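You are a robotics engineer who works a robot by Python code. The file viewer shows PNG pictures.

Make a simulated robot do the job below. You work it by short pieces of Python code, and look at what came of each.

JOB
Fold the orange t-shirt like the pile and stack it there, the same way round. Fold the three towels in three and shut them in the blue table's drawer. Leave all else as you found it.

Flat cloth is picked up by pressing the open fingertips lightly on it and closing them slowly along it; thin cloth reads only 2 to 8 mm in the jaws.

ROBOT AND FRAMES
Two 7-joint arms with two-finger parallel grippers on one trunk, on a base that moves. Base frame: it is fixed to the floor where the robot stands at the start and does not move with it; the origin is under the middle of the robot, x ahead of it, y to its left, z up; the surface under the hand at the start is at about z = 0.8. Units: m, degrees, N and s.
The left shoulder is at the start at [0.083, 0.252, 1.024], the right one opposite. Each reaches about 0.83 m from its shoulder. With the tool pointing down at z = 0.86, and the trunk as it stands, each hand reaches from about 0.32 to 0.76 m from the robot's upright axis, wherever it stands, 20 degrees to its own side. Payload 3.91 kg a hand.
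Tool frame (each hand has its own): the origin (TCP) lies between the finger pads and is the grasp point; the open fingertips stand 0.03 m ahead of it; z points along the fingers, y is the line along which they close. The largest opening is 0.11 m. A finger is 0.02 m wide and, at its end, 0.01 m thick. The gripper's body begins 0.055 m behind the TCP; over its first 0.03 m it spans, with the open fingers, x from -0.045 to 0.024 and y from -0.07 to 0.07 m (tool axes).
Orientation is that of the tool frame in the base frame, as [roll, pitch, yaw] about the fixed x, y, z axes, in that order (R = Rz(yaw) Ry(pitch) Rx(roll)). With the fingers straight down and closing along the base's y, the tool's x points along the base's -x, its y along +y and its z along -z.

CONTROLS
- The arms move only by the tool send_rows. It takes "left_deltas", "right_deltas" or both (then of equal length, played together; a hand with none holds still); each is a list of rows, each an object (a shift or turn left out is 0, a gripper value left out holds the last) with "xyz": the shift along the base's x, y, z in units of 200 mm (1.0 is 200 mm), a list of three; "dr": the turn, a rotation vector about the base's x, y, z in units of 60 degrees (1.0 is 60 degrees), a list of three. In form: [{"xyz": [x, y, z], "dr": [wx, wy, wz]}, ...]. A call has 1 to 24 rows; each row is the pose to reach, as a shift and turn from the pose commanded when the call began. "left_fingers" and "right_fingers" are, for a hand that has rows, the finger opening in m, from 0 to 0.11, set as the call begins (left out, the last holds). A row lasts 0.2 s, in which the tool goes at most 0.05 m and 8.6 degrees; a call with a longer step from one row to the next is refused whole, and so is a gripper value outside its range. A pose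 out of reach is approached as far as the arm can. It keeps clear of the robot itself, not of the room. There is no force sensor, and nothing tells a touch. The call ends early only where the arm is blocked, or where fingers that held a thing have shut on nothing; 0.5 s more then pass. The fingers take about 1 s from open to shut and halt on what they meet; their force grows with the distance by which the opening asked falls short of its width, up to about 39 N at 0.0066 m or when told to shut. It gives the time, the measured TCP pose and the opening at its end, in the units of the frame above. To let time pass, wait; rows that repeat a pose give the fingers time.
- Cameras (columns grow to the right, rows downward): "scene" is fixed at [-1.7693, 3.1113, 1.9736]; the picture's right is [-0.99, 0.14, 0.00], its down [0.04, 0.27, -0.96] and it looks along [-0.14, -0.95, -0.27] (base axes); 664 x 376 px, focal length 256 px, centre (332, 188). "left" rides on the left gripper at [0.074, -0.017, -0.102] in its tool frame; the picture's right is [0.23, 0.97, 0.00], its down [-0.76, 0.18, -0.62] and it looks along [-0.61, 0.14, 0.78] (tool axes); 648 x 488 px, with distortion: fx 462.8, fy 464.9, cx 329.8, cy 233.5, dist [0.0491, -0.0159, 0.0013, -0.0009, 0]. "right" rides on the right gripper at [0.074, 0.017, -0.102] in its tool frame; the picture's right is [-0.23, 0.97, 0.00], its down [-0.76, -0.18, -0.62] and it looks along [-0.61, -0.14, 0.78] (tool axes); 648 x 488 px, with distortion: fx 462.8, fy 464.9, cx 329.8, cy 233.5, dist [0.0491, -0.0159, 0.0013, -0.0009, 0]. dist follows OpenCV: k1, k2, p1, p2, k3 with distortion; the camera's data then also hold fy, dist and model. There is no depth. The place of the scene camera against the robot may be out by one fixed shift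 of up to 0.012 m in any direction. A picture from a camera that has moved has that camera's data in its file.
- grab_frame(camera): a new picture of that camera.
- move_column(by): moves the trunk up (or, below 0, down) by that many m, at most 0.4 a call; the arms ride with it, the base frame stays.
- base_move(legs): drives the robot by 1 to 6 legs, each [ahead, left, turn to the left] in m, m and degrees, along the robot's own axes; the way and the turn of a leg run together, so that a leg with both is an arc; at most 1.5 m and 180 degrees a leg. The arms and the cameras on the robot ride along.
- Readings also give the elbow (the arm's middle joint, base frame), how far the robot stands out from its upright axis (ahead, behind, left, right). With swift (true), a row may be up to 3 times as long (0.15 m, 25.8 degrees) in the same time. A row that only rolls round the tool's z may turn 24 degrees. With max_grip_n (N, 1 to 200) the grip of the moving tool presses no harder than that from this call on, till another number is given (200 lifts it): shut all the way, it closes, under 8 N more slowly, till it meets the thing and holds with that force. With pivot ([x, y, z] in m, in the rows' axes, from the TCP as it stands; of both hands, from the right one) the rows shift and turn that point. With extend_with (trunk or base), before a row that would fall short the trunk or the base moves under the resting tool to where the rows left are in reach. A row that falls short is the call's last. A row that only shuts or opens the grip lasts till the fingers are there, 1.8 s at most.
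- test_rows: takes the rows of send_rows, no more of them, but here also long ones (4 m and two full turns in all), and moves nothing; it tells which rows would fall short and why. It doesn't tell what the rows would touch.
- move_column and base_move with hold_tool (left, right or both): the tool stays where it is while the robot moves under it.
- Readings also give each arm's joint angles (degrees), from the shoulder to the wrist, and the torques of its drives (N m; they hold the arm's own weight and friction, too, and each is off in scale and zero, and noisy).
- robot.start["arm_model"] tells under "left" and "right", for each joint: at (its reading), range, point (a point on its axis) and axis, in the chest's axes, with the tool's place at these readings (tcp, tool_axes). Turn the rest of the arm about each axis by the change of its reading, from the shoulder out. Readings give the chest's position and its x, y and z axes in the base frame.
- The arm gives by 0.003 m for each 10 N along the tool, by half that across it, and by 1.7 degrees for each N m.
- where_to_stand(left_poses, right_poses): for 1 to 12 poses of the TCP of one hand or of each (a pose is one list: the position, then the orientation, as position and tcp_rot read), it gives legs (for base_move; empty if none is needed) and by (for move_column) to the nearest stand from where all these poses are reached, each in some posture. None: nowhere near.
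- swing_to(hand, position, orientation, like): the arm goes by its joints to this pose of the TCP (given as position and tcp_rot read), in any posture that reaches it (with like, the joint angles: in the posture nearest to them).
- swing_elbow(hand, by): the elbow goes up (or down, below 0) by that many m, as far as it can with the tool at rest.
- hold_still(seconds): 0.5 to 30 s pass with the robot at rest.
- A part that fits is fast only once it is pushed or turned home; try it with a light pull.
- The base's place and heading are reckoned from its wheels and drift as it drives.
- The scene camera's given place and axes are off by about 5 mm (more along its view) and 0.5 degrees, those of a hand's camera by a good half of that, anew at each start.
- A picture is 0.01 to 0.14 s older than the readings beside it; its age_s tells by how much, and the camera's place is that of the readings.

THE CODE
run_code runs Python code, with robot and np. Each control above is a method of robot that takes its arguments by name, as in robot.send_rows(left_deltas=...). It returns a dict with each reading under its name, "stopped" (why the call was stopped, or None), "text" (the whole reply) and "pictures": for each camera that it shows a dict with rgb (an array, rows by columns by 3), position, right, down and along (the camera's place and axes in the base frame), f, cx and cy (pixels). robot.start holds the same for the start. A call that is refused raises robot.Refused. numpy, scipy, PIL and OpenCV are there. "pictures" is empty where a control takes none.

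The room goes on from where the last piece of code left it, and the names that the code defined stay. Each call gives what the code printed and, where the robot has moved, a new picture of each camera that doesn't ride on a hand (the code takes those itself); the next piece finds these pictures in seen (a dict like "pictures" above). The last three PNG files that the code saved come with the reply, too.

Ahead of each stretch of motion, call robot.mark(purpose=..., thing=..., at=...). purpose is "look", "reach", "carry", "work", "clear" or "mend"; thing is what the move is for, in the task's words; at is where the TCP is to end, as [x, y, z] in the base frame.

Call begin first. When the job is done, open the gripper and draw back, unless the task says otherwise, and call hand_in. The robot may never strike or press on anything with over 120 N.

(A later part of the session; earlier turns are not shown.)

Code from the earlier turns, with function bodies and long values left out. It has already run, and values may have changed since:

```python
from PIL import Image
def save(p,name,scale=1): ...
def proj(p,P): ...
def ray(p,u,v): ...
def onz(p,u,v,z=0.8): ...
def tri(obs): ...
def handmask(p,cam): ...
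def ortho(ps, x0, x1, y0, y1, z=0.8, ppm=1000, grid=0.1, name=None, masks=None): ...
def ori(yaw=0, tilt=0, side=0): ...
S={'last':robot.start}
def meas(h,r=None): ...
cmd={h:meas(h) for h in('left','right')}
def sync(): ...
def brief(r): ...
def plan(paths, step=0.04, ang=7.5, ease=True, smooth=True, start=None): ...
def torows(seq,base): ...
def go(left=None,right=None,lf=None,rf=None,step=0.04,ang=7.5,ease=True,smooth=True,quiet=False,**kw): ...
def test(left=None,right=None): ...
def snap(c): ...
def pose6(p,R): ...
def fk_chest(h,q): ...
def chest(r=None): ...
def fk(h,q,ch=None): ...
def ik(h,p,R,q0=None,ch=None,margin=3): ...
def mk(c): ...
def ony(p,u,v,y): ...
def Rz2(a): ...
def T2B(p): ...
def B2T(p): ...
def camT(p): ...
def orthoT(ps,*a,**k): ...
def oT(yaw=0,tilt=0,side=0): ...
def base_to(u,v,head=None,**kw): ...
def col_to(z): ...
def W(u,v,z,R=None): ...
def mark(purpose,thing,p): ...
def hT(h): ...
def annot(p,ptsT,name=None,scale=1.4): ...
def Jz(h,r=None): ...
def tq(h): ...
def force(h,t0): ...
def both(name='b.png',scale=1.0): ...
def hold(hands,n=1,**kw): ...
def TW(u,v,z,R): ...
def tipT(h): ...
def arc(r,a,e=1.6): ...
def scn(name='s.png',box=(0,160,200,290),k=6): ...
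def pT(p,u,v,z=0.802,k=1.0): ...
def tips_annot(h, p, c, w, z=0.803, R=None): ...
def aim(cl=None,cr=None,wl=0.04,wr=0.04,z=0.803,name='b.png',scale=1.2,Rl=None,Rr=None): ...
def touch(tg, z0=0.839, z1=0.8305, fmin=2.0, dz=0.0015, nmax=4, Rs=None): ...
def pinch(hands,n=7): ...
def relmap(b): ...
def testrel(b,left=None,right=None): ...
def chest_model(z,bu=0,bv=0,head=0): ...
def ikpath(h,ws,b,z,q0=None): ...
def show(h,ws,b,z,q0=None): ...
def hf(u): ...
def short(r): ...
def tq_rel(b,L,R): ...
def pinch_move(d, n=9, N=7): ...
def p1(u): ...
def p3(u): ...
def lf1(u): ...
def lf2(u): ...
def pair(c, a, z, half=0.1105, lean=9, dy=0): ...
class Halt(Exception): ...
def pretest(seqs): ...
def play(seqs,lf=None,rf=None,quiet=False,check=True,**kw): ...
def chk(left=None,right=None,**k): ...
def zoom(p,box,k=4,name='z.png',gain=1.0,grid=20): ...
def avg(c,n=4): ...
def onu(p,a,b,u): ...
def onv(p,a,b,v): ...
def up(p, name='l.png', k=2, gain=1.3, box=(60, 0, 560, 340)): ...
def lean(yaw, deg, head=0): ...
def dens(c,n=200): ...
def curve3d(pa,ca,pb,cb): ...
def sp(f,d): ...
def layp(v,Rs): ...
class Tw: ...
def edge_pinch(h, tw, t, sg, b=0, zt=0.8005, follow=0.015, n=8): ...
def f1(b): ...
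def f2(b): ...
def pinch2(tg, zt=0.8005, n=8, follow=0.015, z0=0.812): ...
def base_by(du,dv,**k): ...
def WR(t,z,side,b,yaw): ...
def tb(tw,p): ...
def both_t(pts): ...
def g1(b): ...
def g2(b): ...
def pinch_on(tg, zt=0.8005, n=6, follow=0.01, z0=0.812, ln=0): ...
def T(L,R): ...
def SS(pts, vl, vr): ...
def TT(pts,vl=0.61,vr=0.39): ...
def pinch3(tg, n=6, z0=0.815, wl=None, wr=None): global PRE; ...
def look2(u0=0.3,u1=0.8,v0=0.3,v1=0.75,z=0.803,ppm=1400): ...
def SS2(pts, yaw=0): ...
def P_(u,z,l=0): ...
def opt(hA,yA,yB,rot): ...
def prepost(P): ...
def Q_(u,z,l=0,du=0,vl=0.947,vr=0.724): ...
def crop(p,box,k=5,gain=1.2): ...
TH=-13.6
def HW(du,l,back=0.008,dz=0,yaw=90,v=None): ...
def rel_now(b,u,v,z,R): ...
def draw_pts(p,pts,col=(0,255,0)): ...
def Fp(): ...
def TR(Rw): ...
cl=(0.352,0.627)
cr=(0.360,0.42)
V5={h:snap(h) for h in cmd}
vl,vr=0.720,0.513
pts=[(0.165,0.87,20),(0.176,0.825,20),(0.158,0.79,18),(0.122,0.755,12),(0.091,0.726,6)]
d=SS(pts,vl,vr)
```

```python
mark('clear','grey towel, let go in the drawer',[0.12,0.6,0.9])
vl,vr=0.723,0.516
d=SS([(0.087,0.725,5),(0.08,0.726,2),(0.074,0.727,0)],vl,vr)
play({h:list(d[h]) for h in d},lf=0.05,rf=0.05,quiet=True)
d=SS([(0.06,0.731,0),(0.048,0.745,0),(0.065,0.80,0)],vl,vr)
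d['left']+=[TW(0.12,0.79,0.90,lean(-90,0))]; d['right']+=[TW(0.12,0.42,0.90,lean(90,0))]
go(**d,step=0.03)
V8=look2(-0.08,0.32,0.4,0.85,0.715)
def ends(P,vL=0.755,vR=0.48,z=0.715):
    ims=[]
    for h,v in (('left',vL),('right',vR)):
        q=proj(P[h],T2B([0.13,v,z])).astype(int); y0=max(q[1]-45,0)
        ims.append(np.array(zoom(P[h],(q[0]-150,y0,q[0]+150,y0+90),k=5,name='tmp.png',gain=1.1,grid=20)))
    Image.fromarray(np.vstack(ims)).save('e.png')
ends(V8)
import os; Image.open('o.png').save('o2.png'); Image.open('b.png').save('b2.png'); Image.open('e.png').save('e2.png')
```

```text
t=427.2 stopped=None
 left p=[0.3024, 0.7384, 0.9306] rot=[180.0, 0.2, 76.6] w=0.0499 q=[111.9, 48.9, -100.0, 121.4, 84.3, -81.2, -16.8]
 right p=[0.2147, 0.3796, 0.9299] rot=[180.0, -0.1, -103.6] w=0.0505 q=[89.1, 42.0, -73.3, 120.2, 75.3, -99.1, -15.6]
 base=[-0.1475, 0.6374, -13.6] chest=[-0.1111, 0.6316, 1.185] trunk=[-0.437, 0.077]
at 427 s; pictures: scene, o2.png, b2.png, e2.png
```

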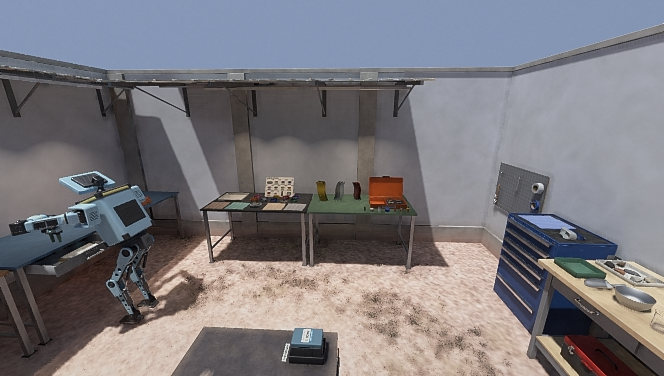

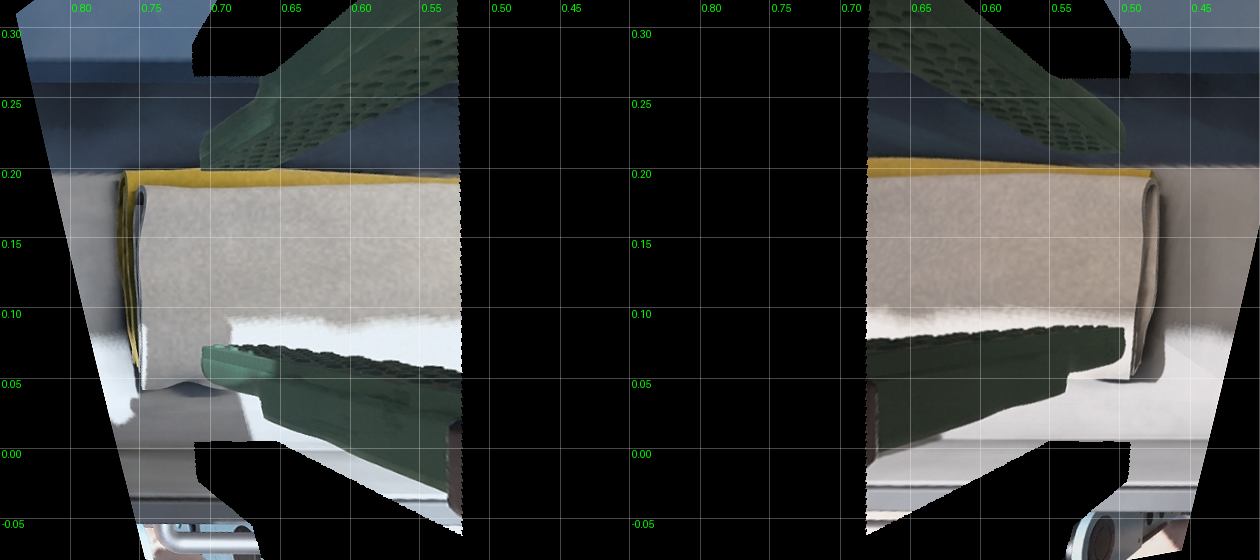

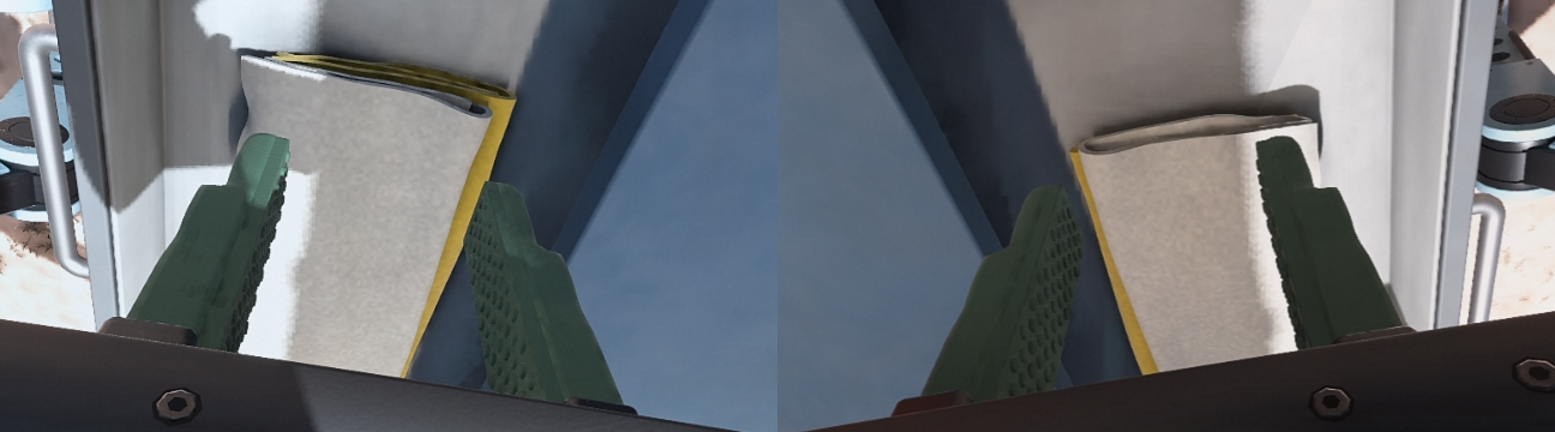

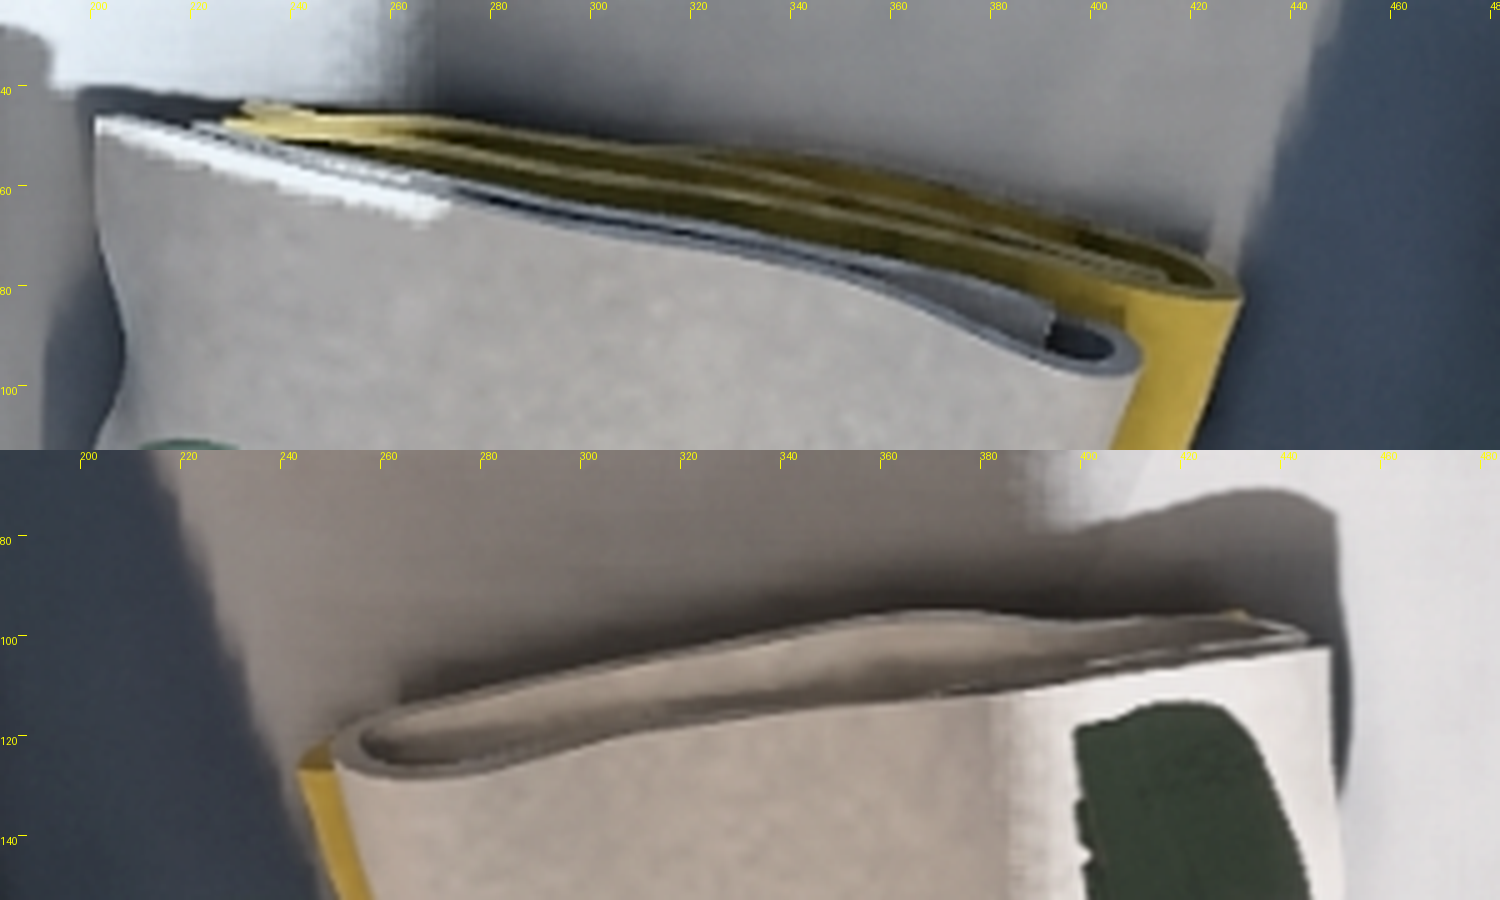

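```python
mark('reach','green towel packet',[0.54,0.2,1.05])
go(left=[TW(0.22,0.82,1.0,oT(-100)),TW(0.29,0.83,1.04,oT(-110))],right=[TW(0.15,0.44,1.0,oT(75)),TW(0.17,0.48,1.04,oT(60))],lf=0.06,rf=0.06,quiet=True,step=0.045)
def base_path(pts):
    x,y,hd=S['last']['robot x, y, heading']; cur=np.array([x,y,0]); legs=[]
    for u,v in pts:
        t=T2B([u,v,0]); d=(t-cur)@Rz2(hd); legs.append([float(d[0]),float(d[1]),float(TH-hd)]); cur=t; hd=TH
    r=robot.base_move(legs=legs); S['last']=r; sync()
    print('base T',B2T([*r['robot x, y, heading'][:2],0]).round(3),r['robot x, y, heading'][2],r['stopped']); return r
base_path([(-0.28,0.13),(-0.09,0.06)])
X0=look2(0.2,0.7,-0.12,0.33,0.81)
```

```text
base T [-0.088  0.052  0.   ] -14.3 None
at 436 s; pictures: scene, b.png, o.png
```

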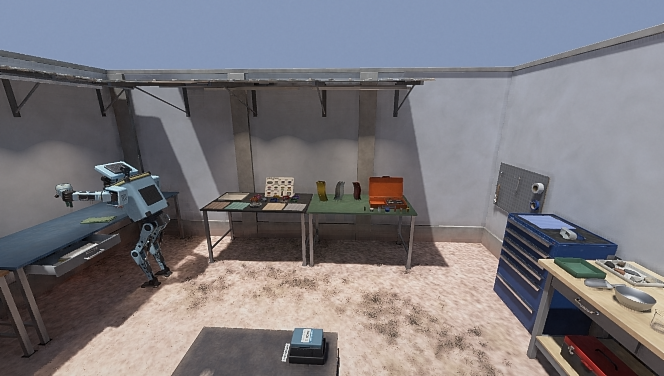

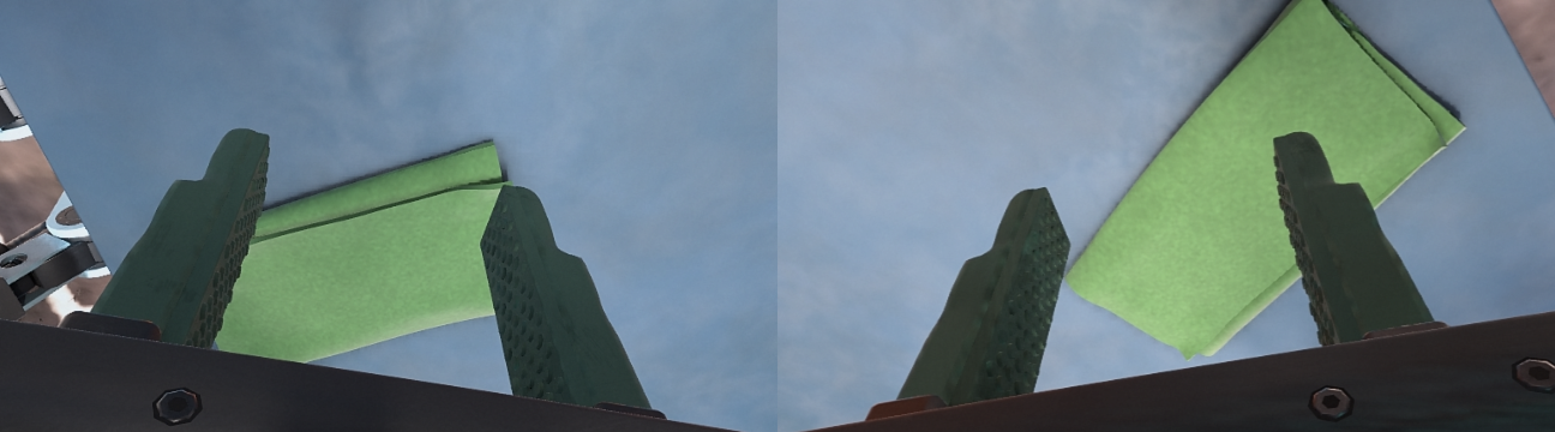

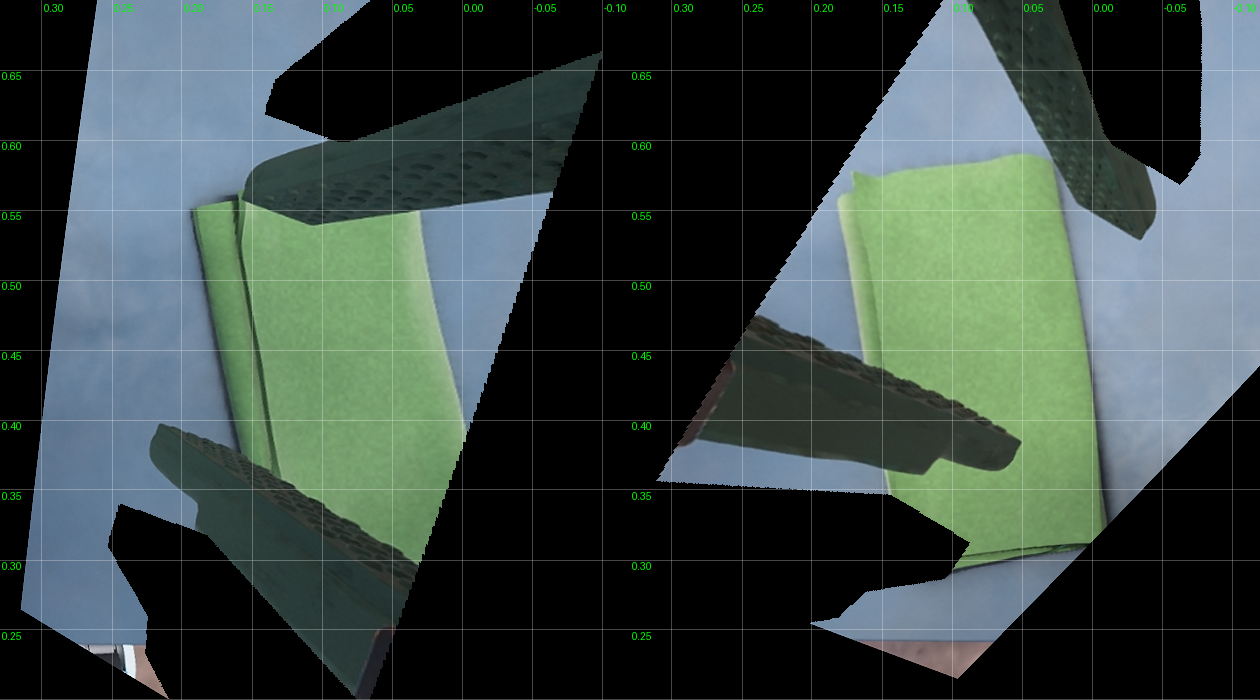

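```python
A=(0.523,0.158); B=(0.323,0.122)
L=[TW(0.52,0.21,0.95,oT(-148)),TW(*A,0.875,oT(-169)),TW(*A,0.85,oT(-170))]
R=[TW(0.335,0.06,0.95,oT(28)),TW(*B,0.875,oT(11)),TW(*B,0.85,oT(10))]
go(left=L,right=R,lf=0.058,rf=0.058,step=0.045)
X1=aim(A,B,0.058,0.058,z=0.806,scale=1.2)
```

```text
t=438.1 stopped=None
 left p=[0.5449, 0.0298, 0.8801] rot=[-179.7, 0.1, -3.5] w=0.0568 q=[104.6, 14.6, -95.6, 60.5, 86.8, -79.8, -122.9]
 right p=[0.3423, 0.0431, 0.8802] rot=[180.0, 0.2, 176.4] w=0.0594 q=[99.6, 1.9, -94.1, 90.8, 76.7, -85.8, 79.4]
 base=[-0.0733, 0.0711, -14.3] chest=[-0.0378, 0.0631, 1.1843] trunk=[-0.436, 0.078]
at 438 s; pictures: scene, b.png
```

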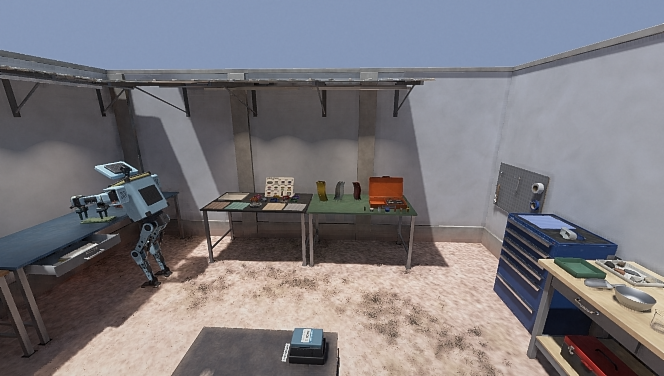

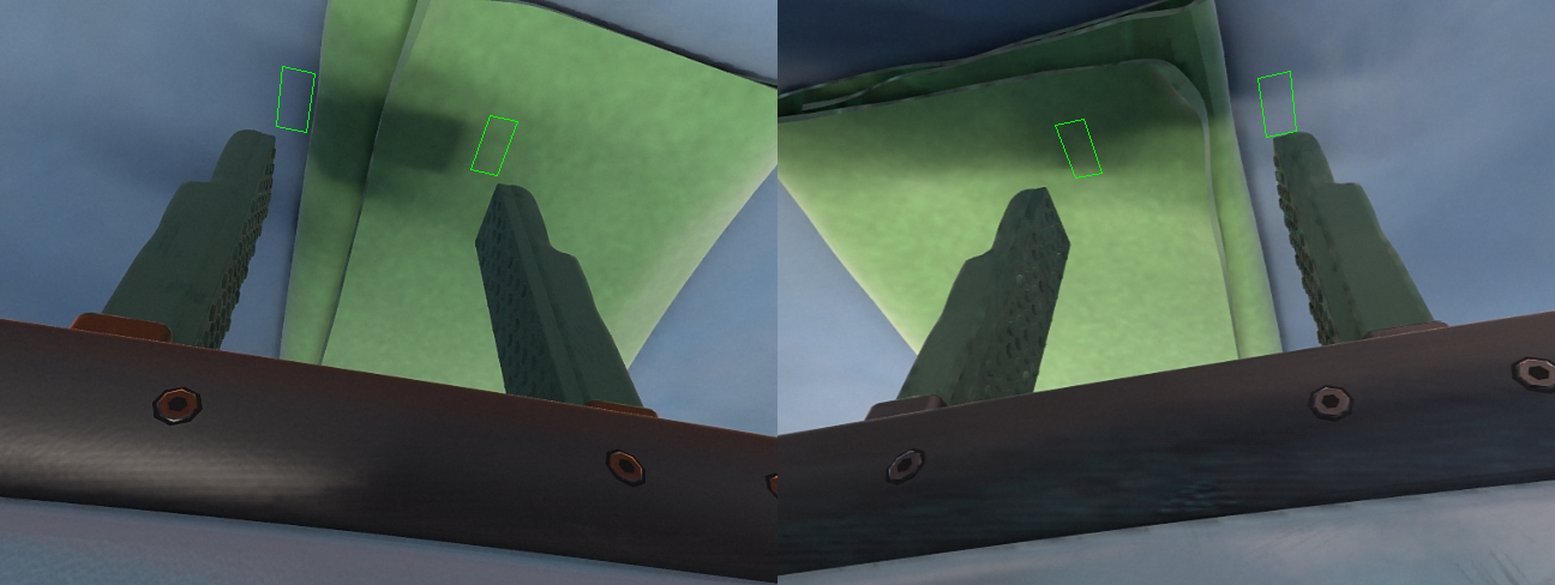

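```python
A=(0.526,0.1615); B=(0.3235,0.120)
ok=pinch3({'left':(A,-170,-1,0.804,0.019,4.5,9),'right':(B,11,1,0.8045,0.019,4.5,9)},n=8,z0=0.826)
X2={h:snap(h) for h in cmd}; prepost(X2)
a0,b0=tipT('left'),tipT('right'); print(a0,b0,np.linalg.norm(a0-b0))
r=np.linalg.norm((a0-b0)[:2])/2; c0=((a0+b0)/2)[:2]; an0=np.degrees(np.arctan2(*(a0-b0)[1::-1])); print(an0)
pa=[];pb=[]
for f,z,c,l in [(0,0.84,c0+[0.004,-0.02],10),(0.08,0.90,c0+[0.0,-0.035],13),(0.45,0.955,(0.39,0.08),16),(1,0.96,(0.36,0.055),20)]:
    an=an0+(90-an0)*f; e=np.array([np.cos(np.radians(an)),np.sin(np.radians(an))])*r
    pa.append(TW(*(c+e),z,lean(an-180,l,an-90))); pb.append(TW(*(c-e),z,lean(an,l,an-90)))
print(T(pa,pb))
```

```text
left lag 0.0021 (array([-0.4,  0.7,  2.8]), 2.3)
right lag 0.0016 (array([0.2, 1.2, 4. ]), 4.6)
w [0.0067, 0.0148]
[0.5284 0.144  0.8062] [0.3276 0.101  0.8072] 0.20535491228602248
12.086962263168196
ok
at 443 s; pictures: scene, b.png
```

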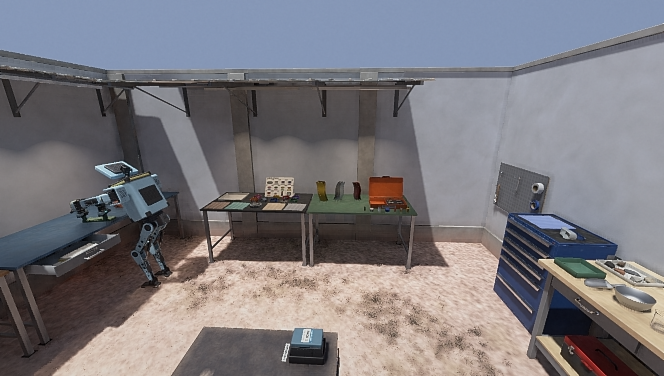

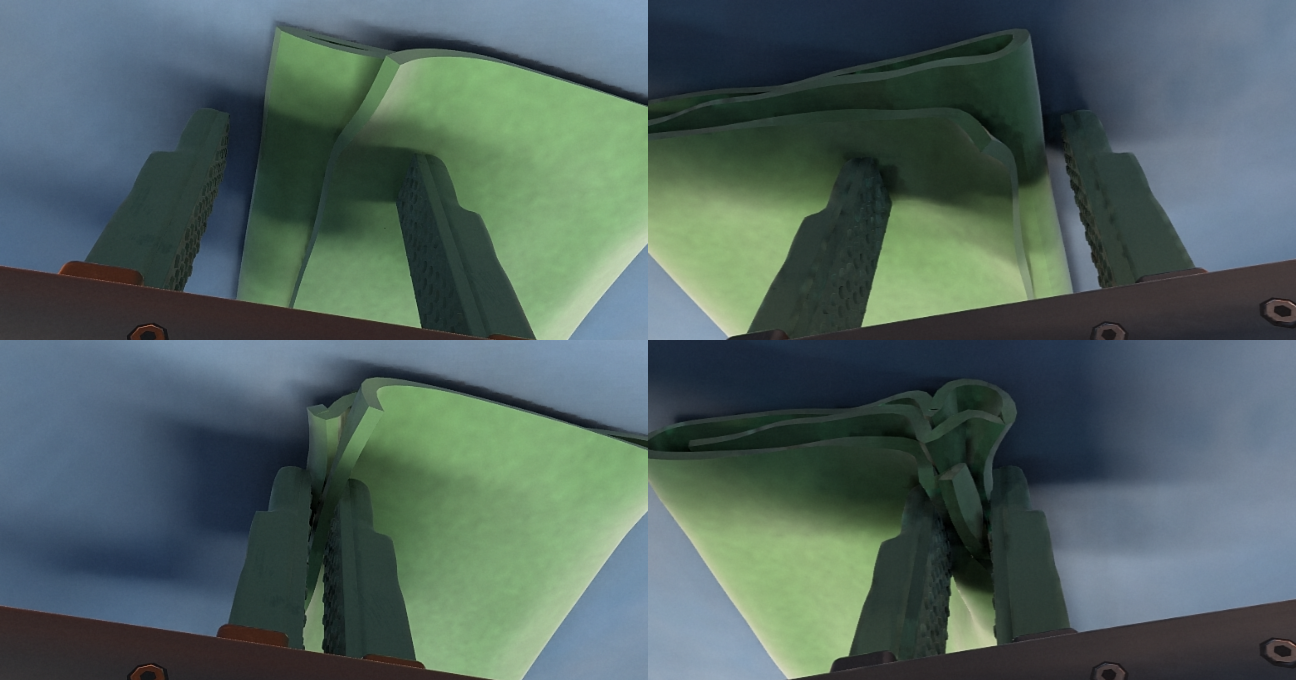

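```python
mark('carry','green towel into the drawer',[0.10,0.62,0.76])
go(left=pa,right=pb,step=0.035)
X3=both(scale=1.2); scn(box=(50,160,190,280),k=7)
```

```text
t=446.5 stopped=None
 left p=[0.3765, 0.0711, 0.9884] rot=[159.9, 0.0, 76.1] w=0.0064 q=[114.1, 34.4, -93.6, 125.4, 69.4, -87.6, 2.1]
 right p=[0.3283, -0.1286, 0.9885] rot=[-160.2, 0.3, -103.8] w=0.0128 q=[118.1, 32.2, -97.6, 124.0, 71.3, -84.0, 3.4]
 base=[-0.0734, 0.0711, -14.3] chest=[-0.0378, 0.0631, 1.1844] trunk=[-0.436, 0.078]
at 447 s; pictures: scene, b.png, s.png
```

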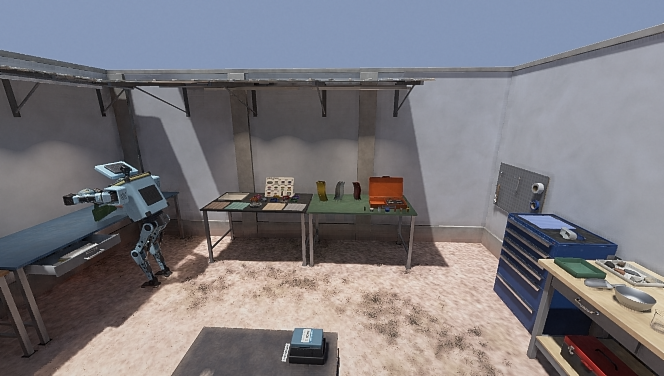

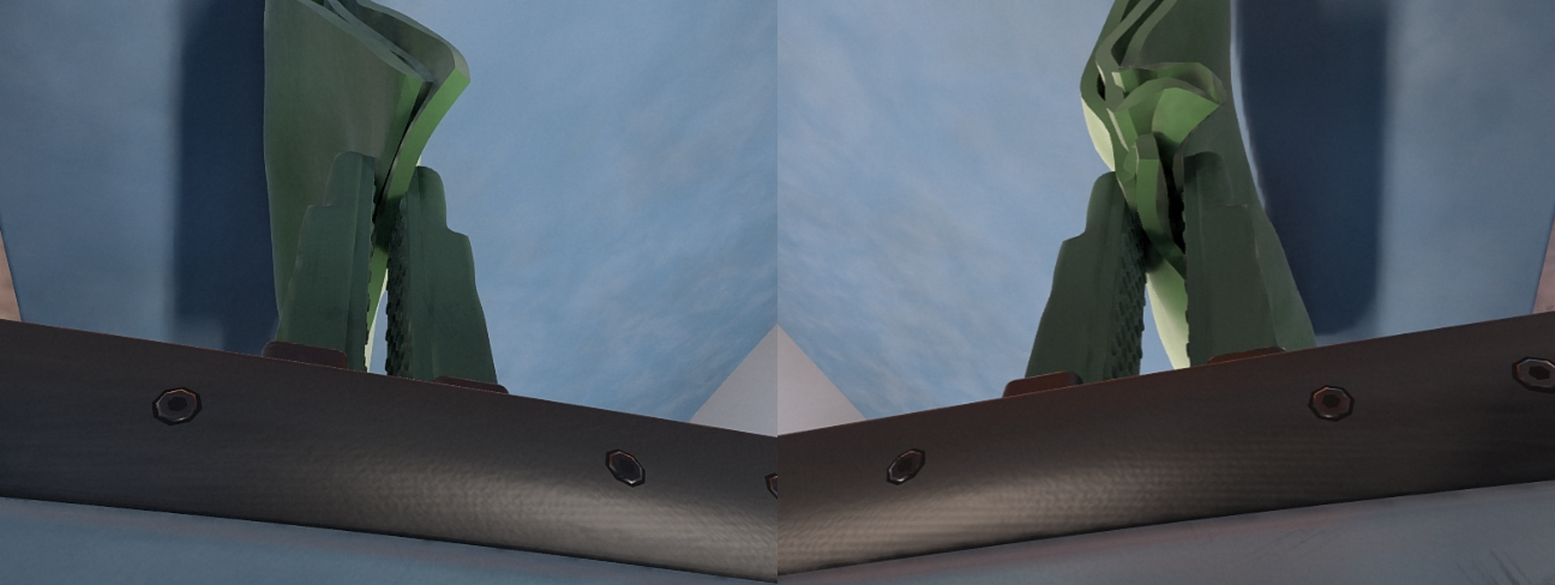

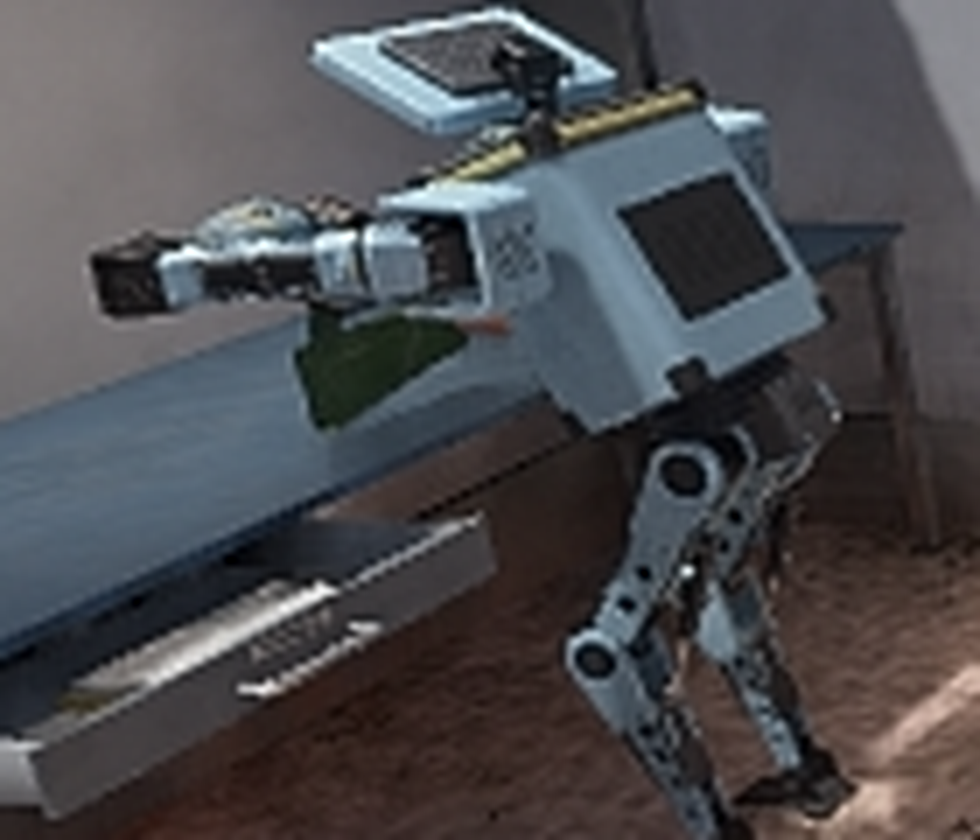

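```python
for b in [(-0.38,0.54,0),(-0.42,0.54,0)]:
    pts=[(b[0]+0.45,0.96,20),(0.165,0.93,20),(0.172,0.84,20),(0.122,0.77,12),(0.088,0.74,6),(0.06,0.75,0),(0.07,0.82,0),(0.1,0.9,0)]
    d=SS(pts,0.72,0.515); d['left'][0]=TW(b[0]+0.45,b[1]+0.1,0.96,lean(-90,20)); d['right'][0]=TW(b[0]+0.45,b[1]-0.1,0.96,lean(90,20))
    tq_rel(b,d['left'],d['right'])
    for l in (50,66):
        Lw=d['left']+[TW(-0.02,0.78,0.86,lean(-90,20)),TW(-0.10,0.74,0.79,lean(-90,l-15)),TW(-0.11,0.70,0.72,lean(-90,l)),TW(0.0,0.70,0.715,lean(-90,l)),TW(0.22,0.70,0.715,lean(-90,l)),TW(0.1,0.72,0.78,lean(-90,l))]
        print(l,end=' '); tq_rel(b,Lw,None)
```

```text
(-0.38, 0.54, 0) every row is in reach
50 (-0.38, 0.54, 0) left hand would fall short: row 10, 11, 12 (row 10: joint 4 at its end (1 is at the shoulder); short by 0.121 m and 15.0 degrees
66 (-0.38, 0.54, 0) left hand would fall short: row 10, 11, 12 (row 10: joint 4 at its end (1 is at the shoulder); short by 0.129 m and 31.0 degrees
(-0.42, 0.54, 0) every row is in reach
50 (-0.42, 0.54, 0) left hand would fall short: row 10 (row 10: joint 4 at its end (1 is at the shoulder); short by 0.047 m and 6.0 degrees
66 (-0.42, 0.54, 0) left hand would fall short: row 10 (row 10: joint 4 at its end (1 is at the shoulder); short by 0.079 m and 20.0 degrees
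at 447 s; pictures: scene
```

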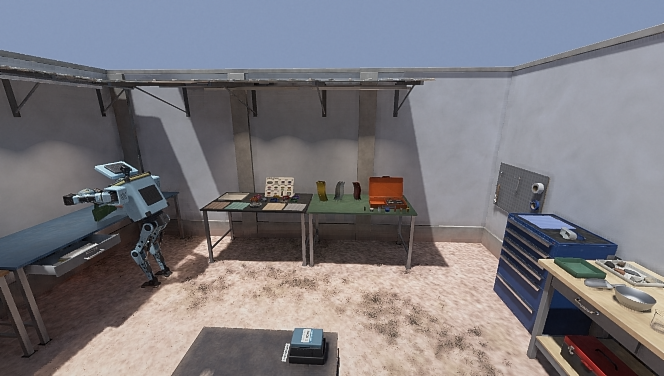

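```python
for b in [(-0.42,0.54,0),(-0.45,0.54,0)]:
    pts=[(b[0]+0.45,0.96,20),(0.165,0.93,20),(0.172,0.84,20),(0.122,0.77,12),(0.088,0.74,6),(0.06,0.75,0),(0.07,0.82,0),(0.1,0.9,0)]
    d=SS(pts,0.72,0.515); d['left'][0]=TW(b[0]+0.45,b[1]+0.1,0.96,lean(-90,20)); d['right'][0]=TW(b[0]+0.45,b[1]-0.1,0.96,lean(90,20))
    tq_rel(b,d['left'],d['right'])
    for l in (15,35):
        Lw=d['left']+[TW(-0.02,0.74,0.85,lean(-90,0)),TW(-0.09,0.69,0.78,lean(-90,l/2)),TW(-0.09,0.67,0.71,lean(-90,l)),TW(0.05,0.67,0.71,lean(-90,45)),TW(0.21,0.67,0.71,lean(-90,62)),TW(0.1,0.70,0.78,lean(-90,55))]
        print(l,end=' '); tq_rel(b,Lw,None)
```

```text
(-0.42, 0.54, 0) every row is in reach
15 (-0.42, 0.54, 0) every row is in reach
35 (-0.42, 0.54, 0) every row is in reach
(-0.45, 0.54, 0) every row is in reach
15 (-0.45, 0.54, 0) every row is in reach
35 (-0.45, 0.54, 0) every row is in reach
at 447 s; pictures: scene
```

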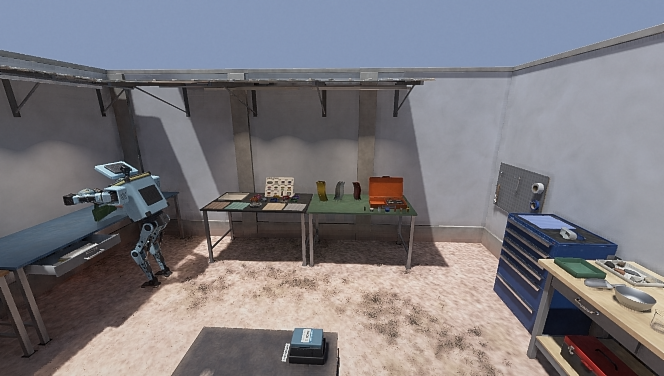

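```python
base_path([(-0.30,0.12),(-0.43,0.55)])
print(tipT('left'),tipT('right'))
X4=look2(-0.1,0.35,0.38,0.83,0.72)
```

```text
base T [-0.432  0.554  0.   ] -13.4 None
[0.0107 0.6615 0.9605] [0.0116 0.456  0.9604]
at 453 s; pictures: scene, b.png, o.png
```

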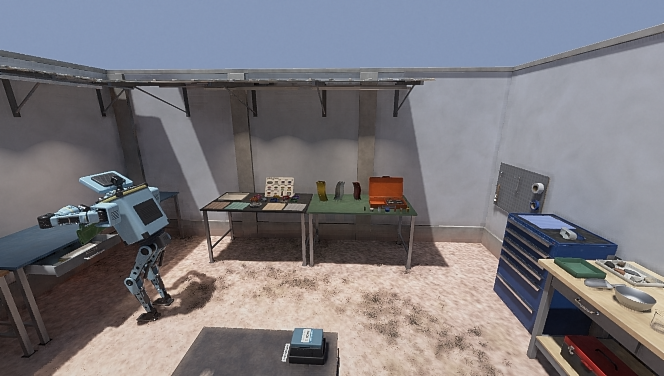

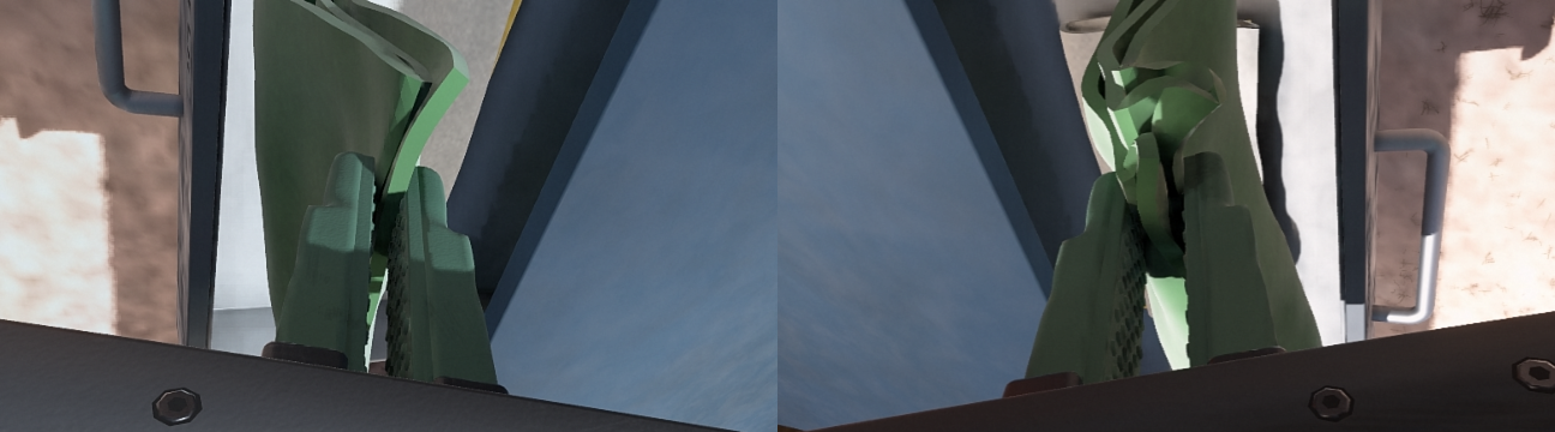

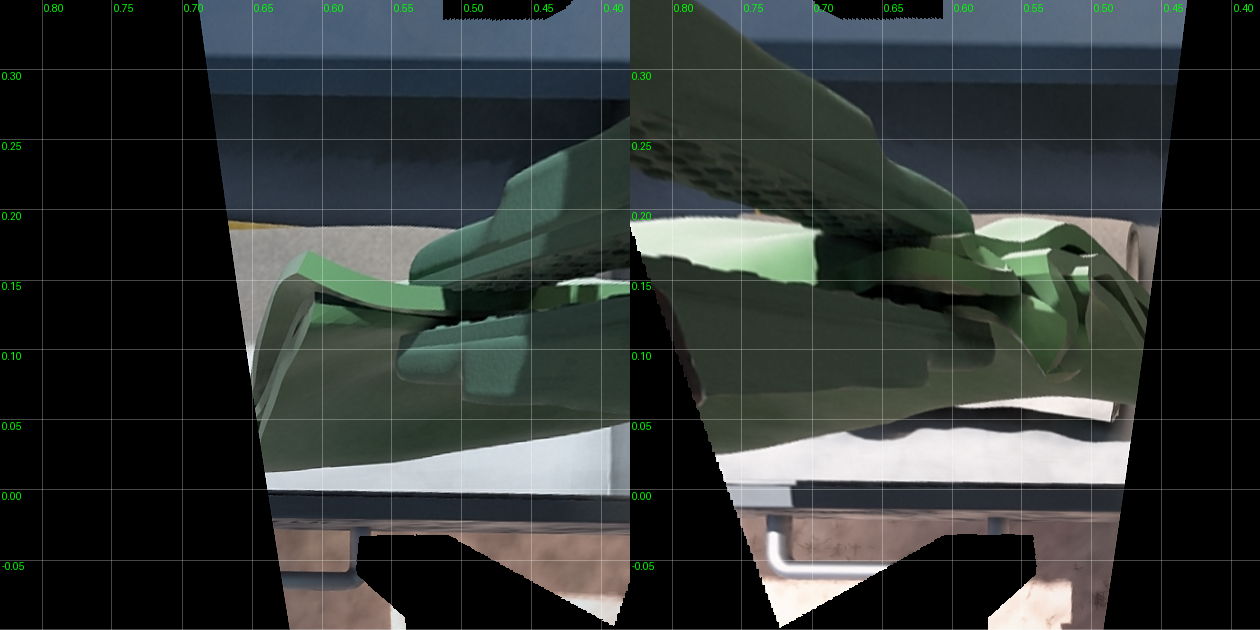

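```python
vl,vr=0.714,0.5085
pts=[(0.12,0.93,20),(0.165,0.88,20),(0.174,0.84,20),(0.157,0.805,18),(0.122,0.771,12),(0.092,0.743,6)]
d=SS(pts,vl,vr)
d['left'][0]=TW(0.11,0.70,0.935,lean(-90,20)); d['right'][0]=TW(0.11,0.4945,0.935,lean(90,20))
go(**d,step=0.03)
print([ (meas(h)[0]-cmd[h][0]).round(4) for h in cmd])
X5=look2(-0.08,0.32,0.4,0.85,0.728)
```

```text
t=456.2 stopped=None
 left p=[0.2545, 0.6728, 0.7734] rot=[173.5, 0.2, 76.3] w=0.0061 q=[94.2, 30.6, -100.6, 87.0, 68.2, -66.5, -27.2]
 right p=[0.2059, 0.4745, 0.773] rot=[-173.6, 0.0, -103.5] w=0.0125 q=[96.4, 12.7, -104.5, 76.7, 71.4, -66.9, -19.5]
 base=[-0.2897, 0.6404, -13.4] chest=[-0.2589, 0.6311, 1.1843] trunk=[-0.437, 0.078]
[array([ 0.0002, -0.0003,  0.0006]), array([-0.    ,  0.0012,  0.0002])]
at 456 s; pictures: scene, b.png, o.png
```

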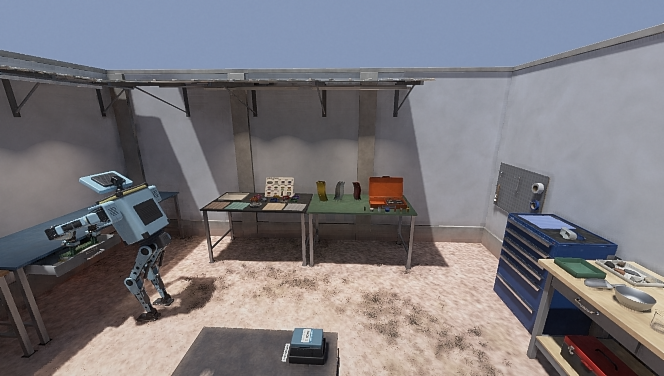

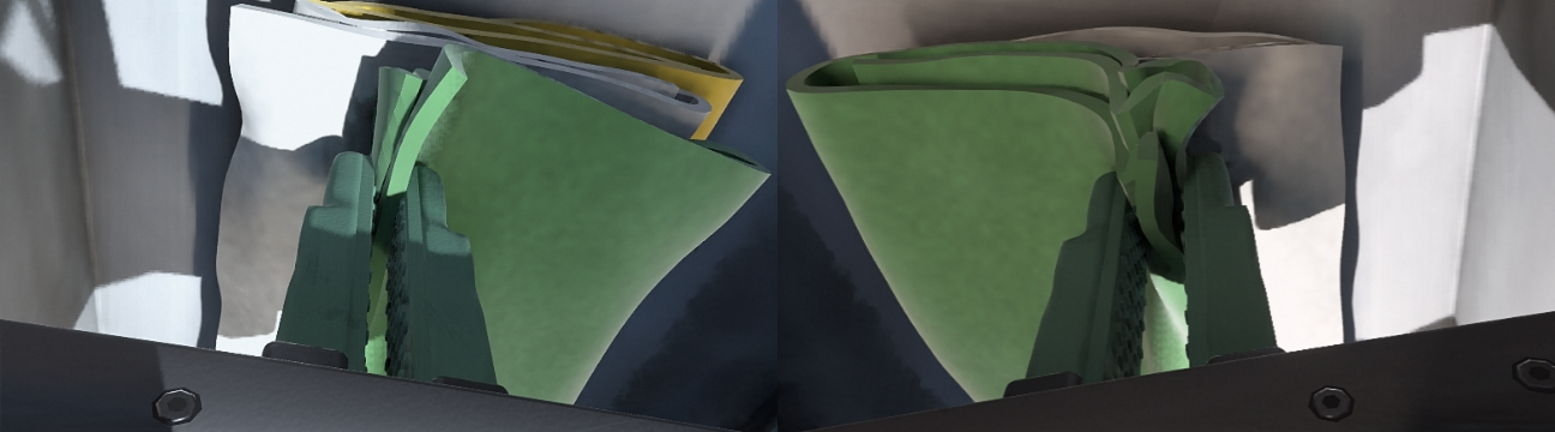

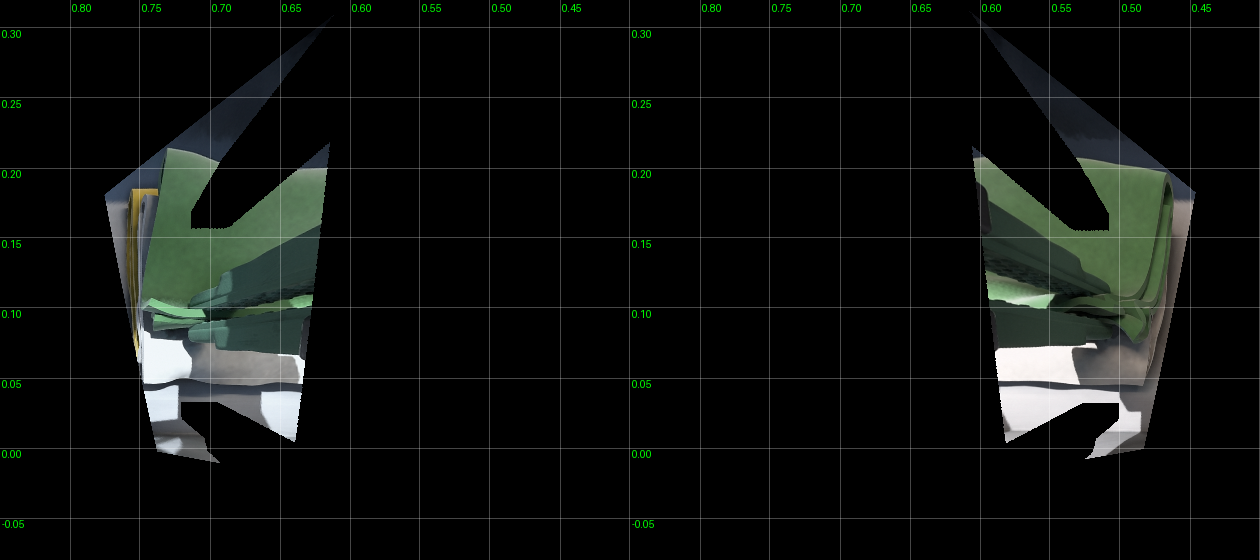

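```python
vl,vr=0.718,0.513
d=SS([(0.086,0.743,6)],vl,vr); go(**d,quiet=True)
mark('clear','green towel, let go in the drawer',[0.12,0.6,0.9])
d=SS([(0.081,0.743,5),(0.073,0.744,2),(0.066,0.745,0)],vl,vr)
play({h:list(d[h]) for h in d},lf=0.058,rf=0.058,quiet=True)
d=SS([(0.052,0.748,0),(0.038,0.76,0),(0.05,0.815,0)],vl,vr)
d['left']+=[TW(0.11,0.79,0.91,lean(-90,0))]; d['right']+=[TW(0.11,0.40,0.91,lean(90,0))]
go(**d,step=0.03)
X6=look2(-0.08,0.32,0.4,0.85,0.735)
ends(X6,0.748,0.47,0.725)
Image.open('o.png').save('o2.png'); Image.open('b.png').save('b2.png'); Image.open('e.png').save('e2.png')
```

```text
t=461.2 stopped=None
 left p=[0.2924, 0.7411, 0.94] rot=[-180.0, 0.2, 76.4] w=0.0577 q=[109.0, 41.3, -92.7, 90.4, 87.4, -84.8, -40.8]
 right p=[0.2003, 0.3628, 0.9403] rot=[-180.0, 0.0, -103.6] w=0.0574 q=[110.9, 30.4, -95.3, 87.8, 88.7, -83.8, -32.4]
 base=[-0.2897, 0.6404, -13.4] chest=[-0.2589, 0.6309, 1.1842] trunk=[-0.437, 0.078]
at 461 s; pictures: scene, o2.png, b2.png, e2.png
```

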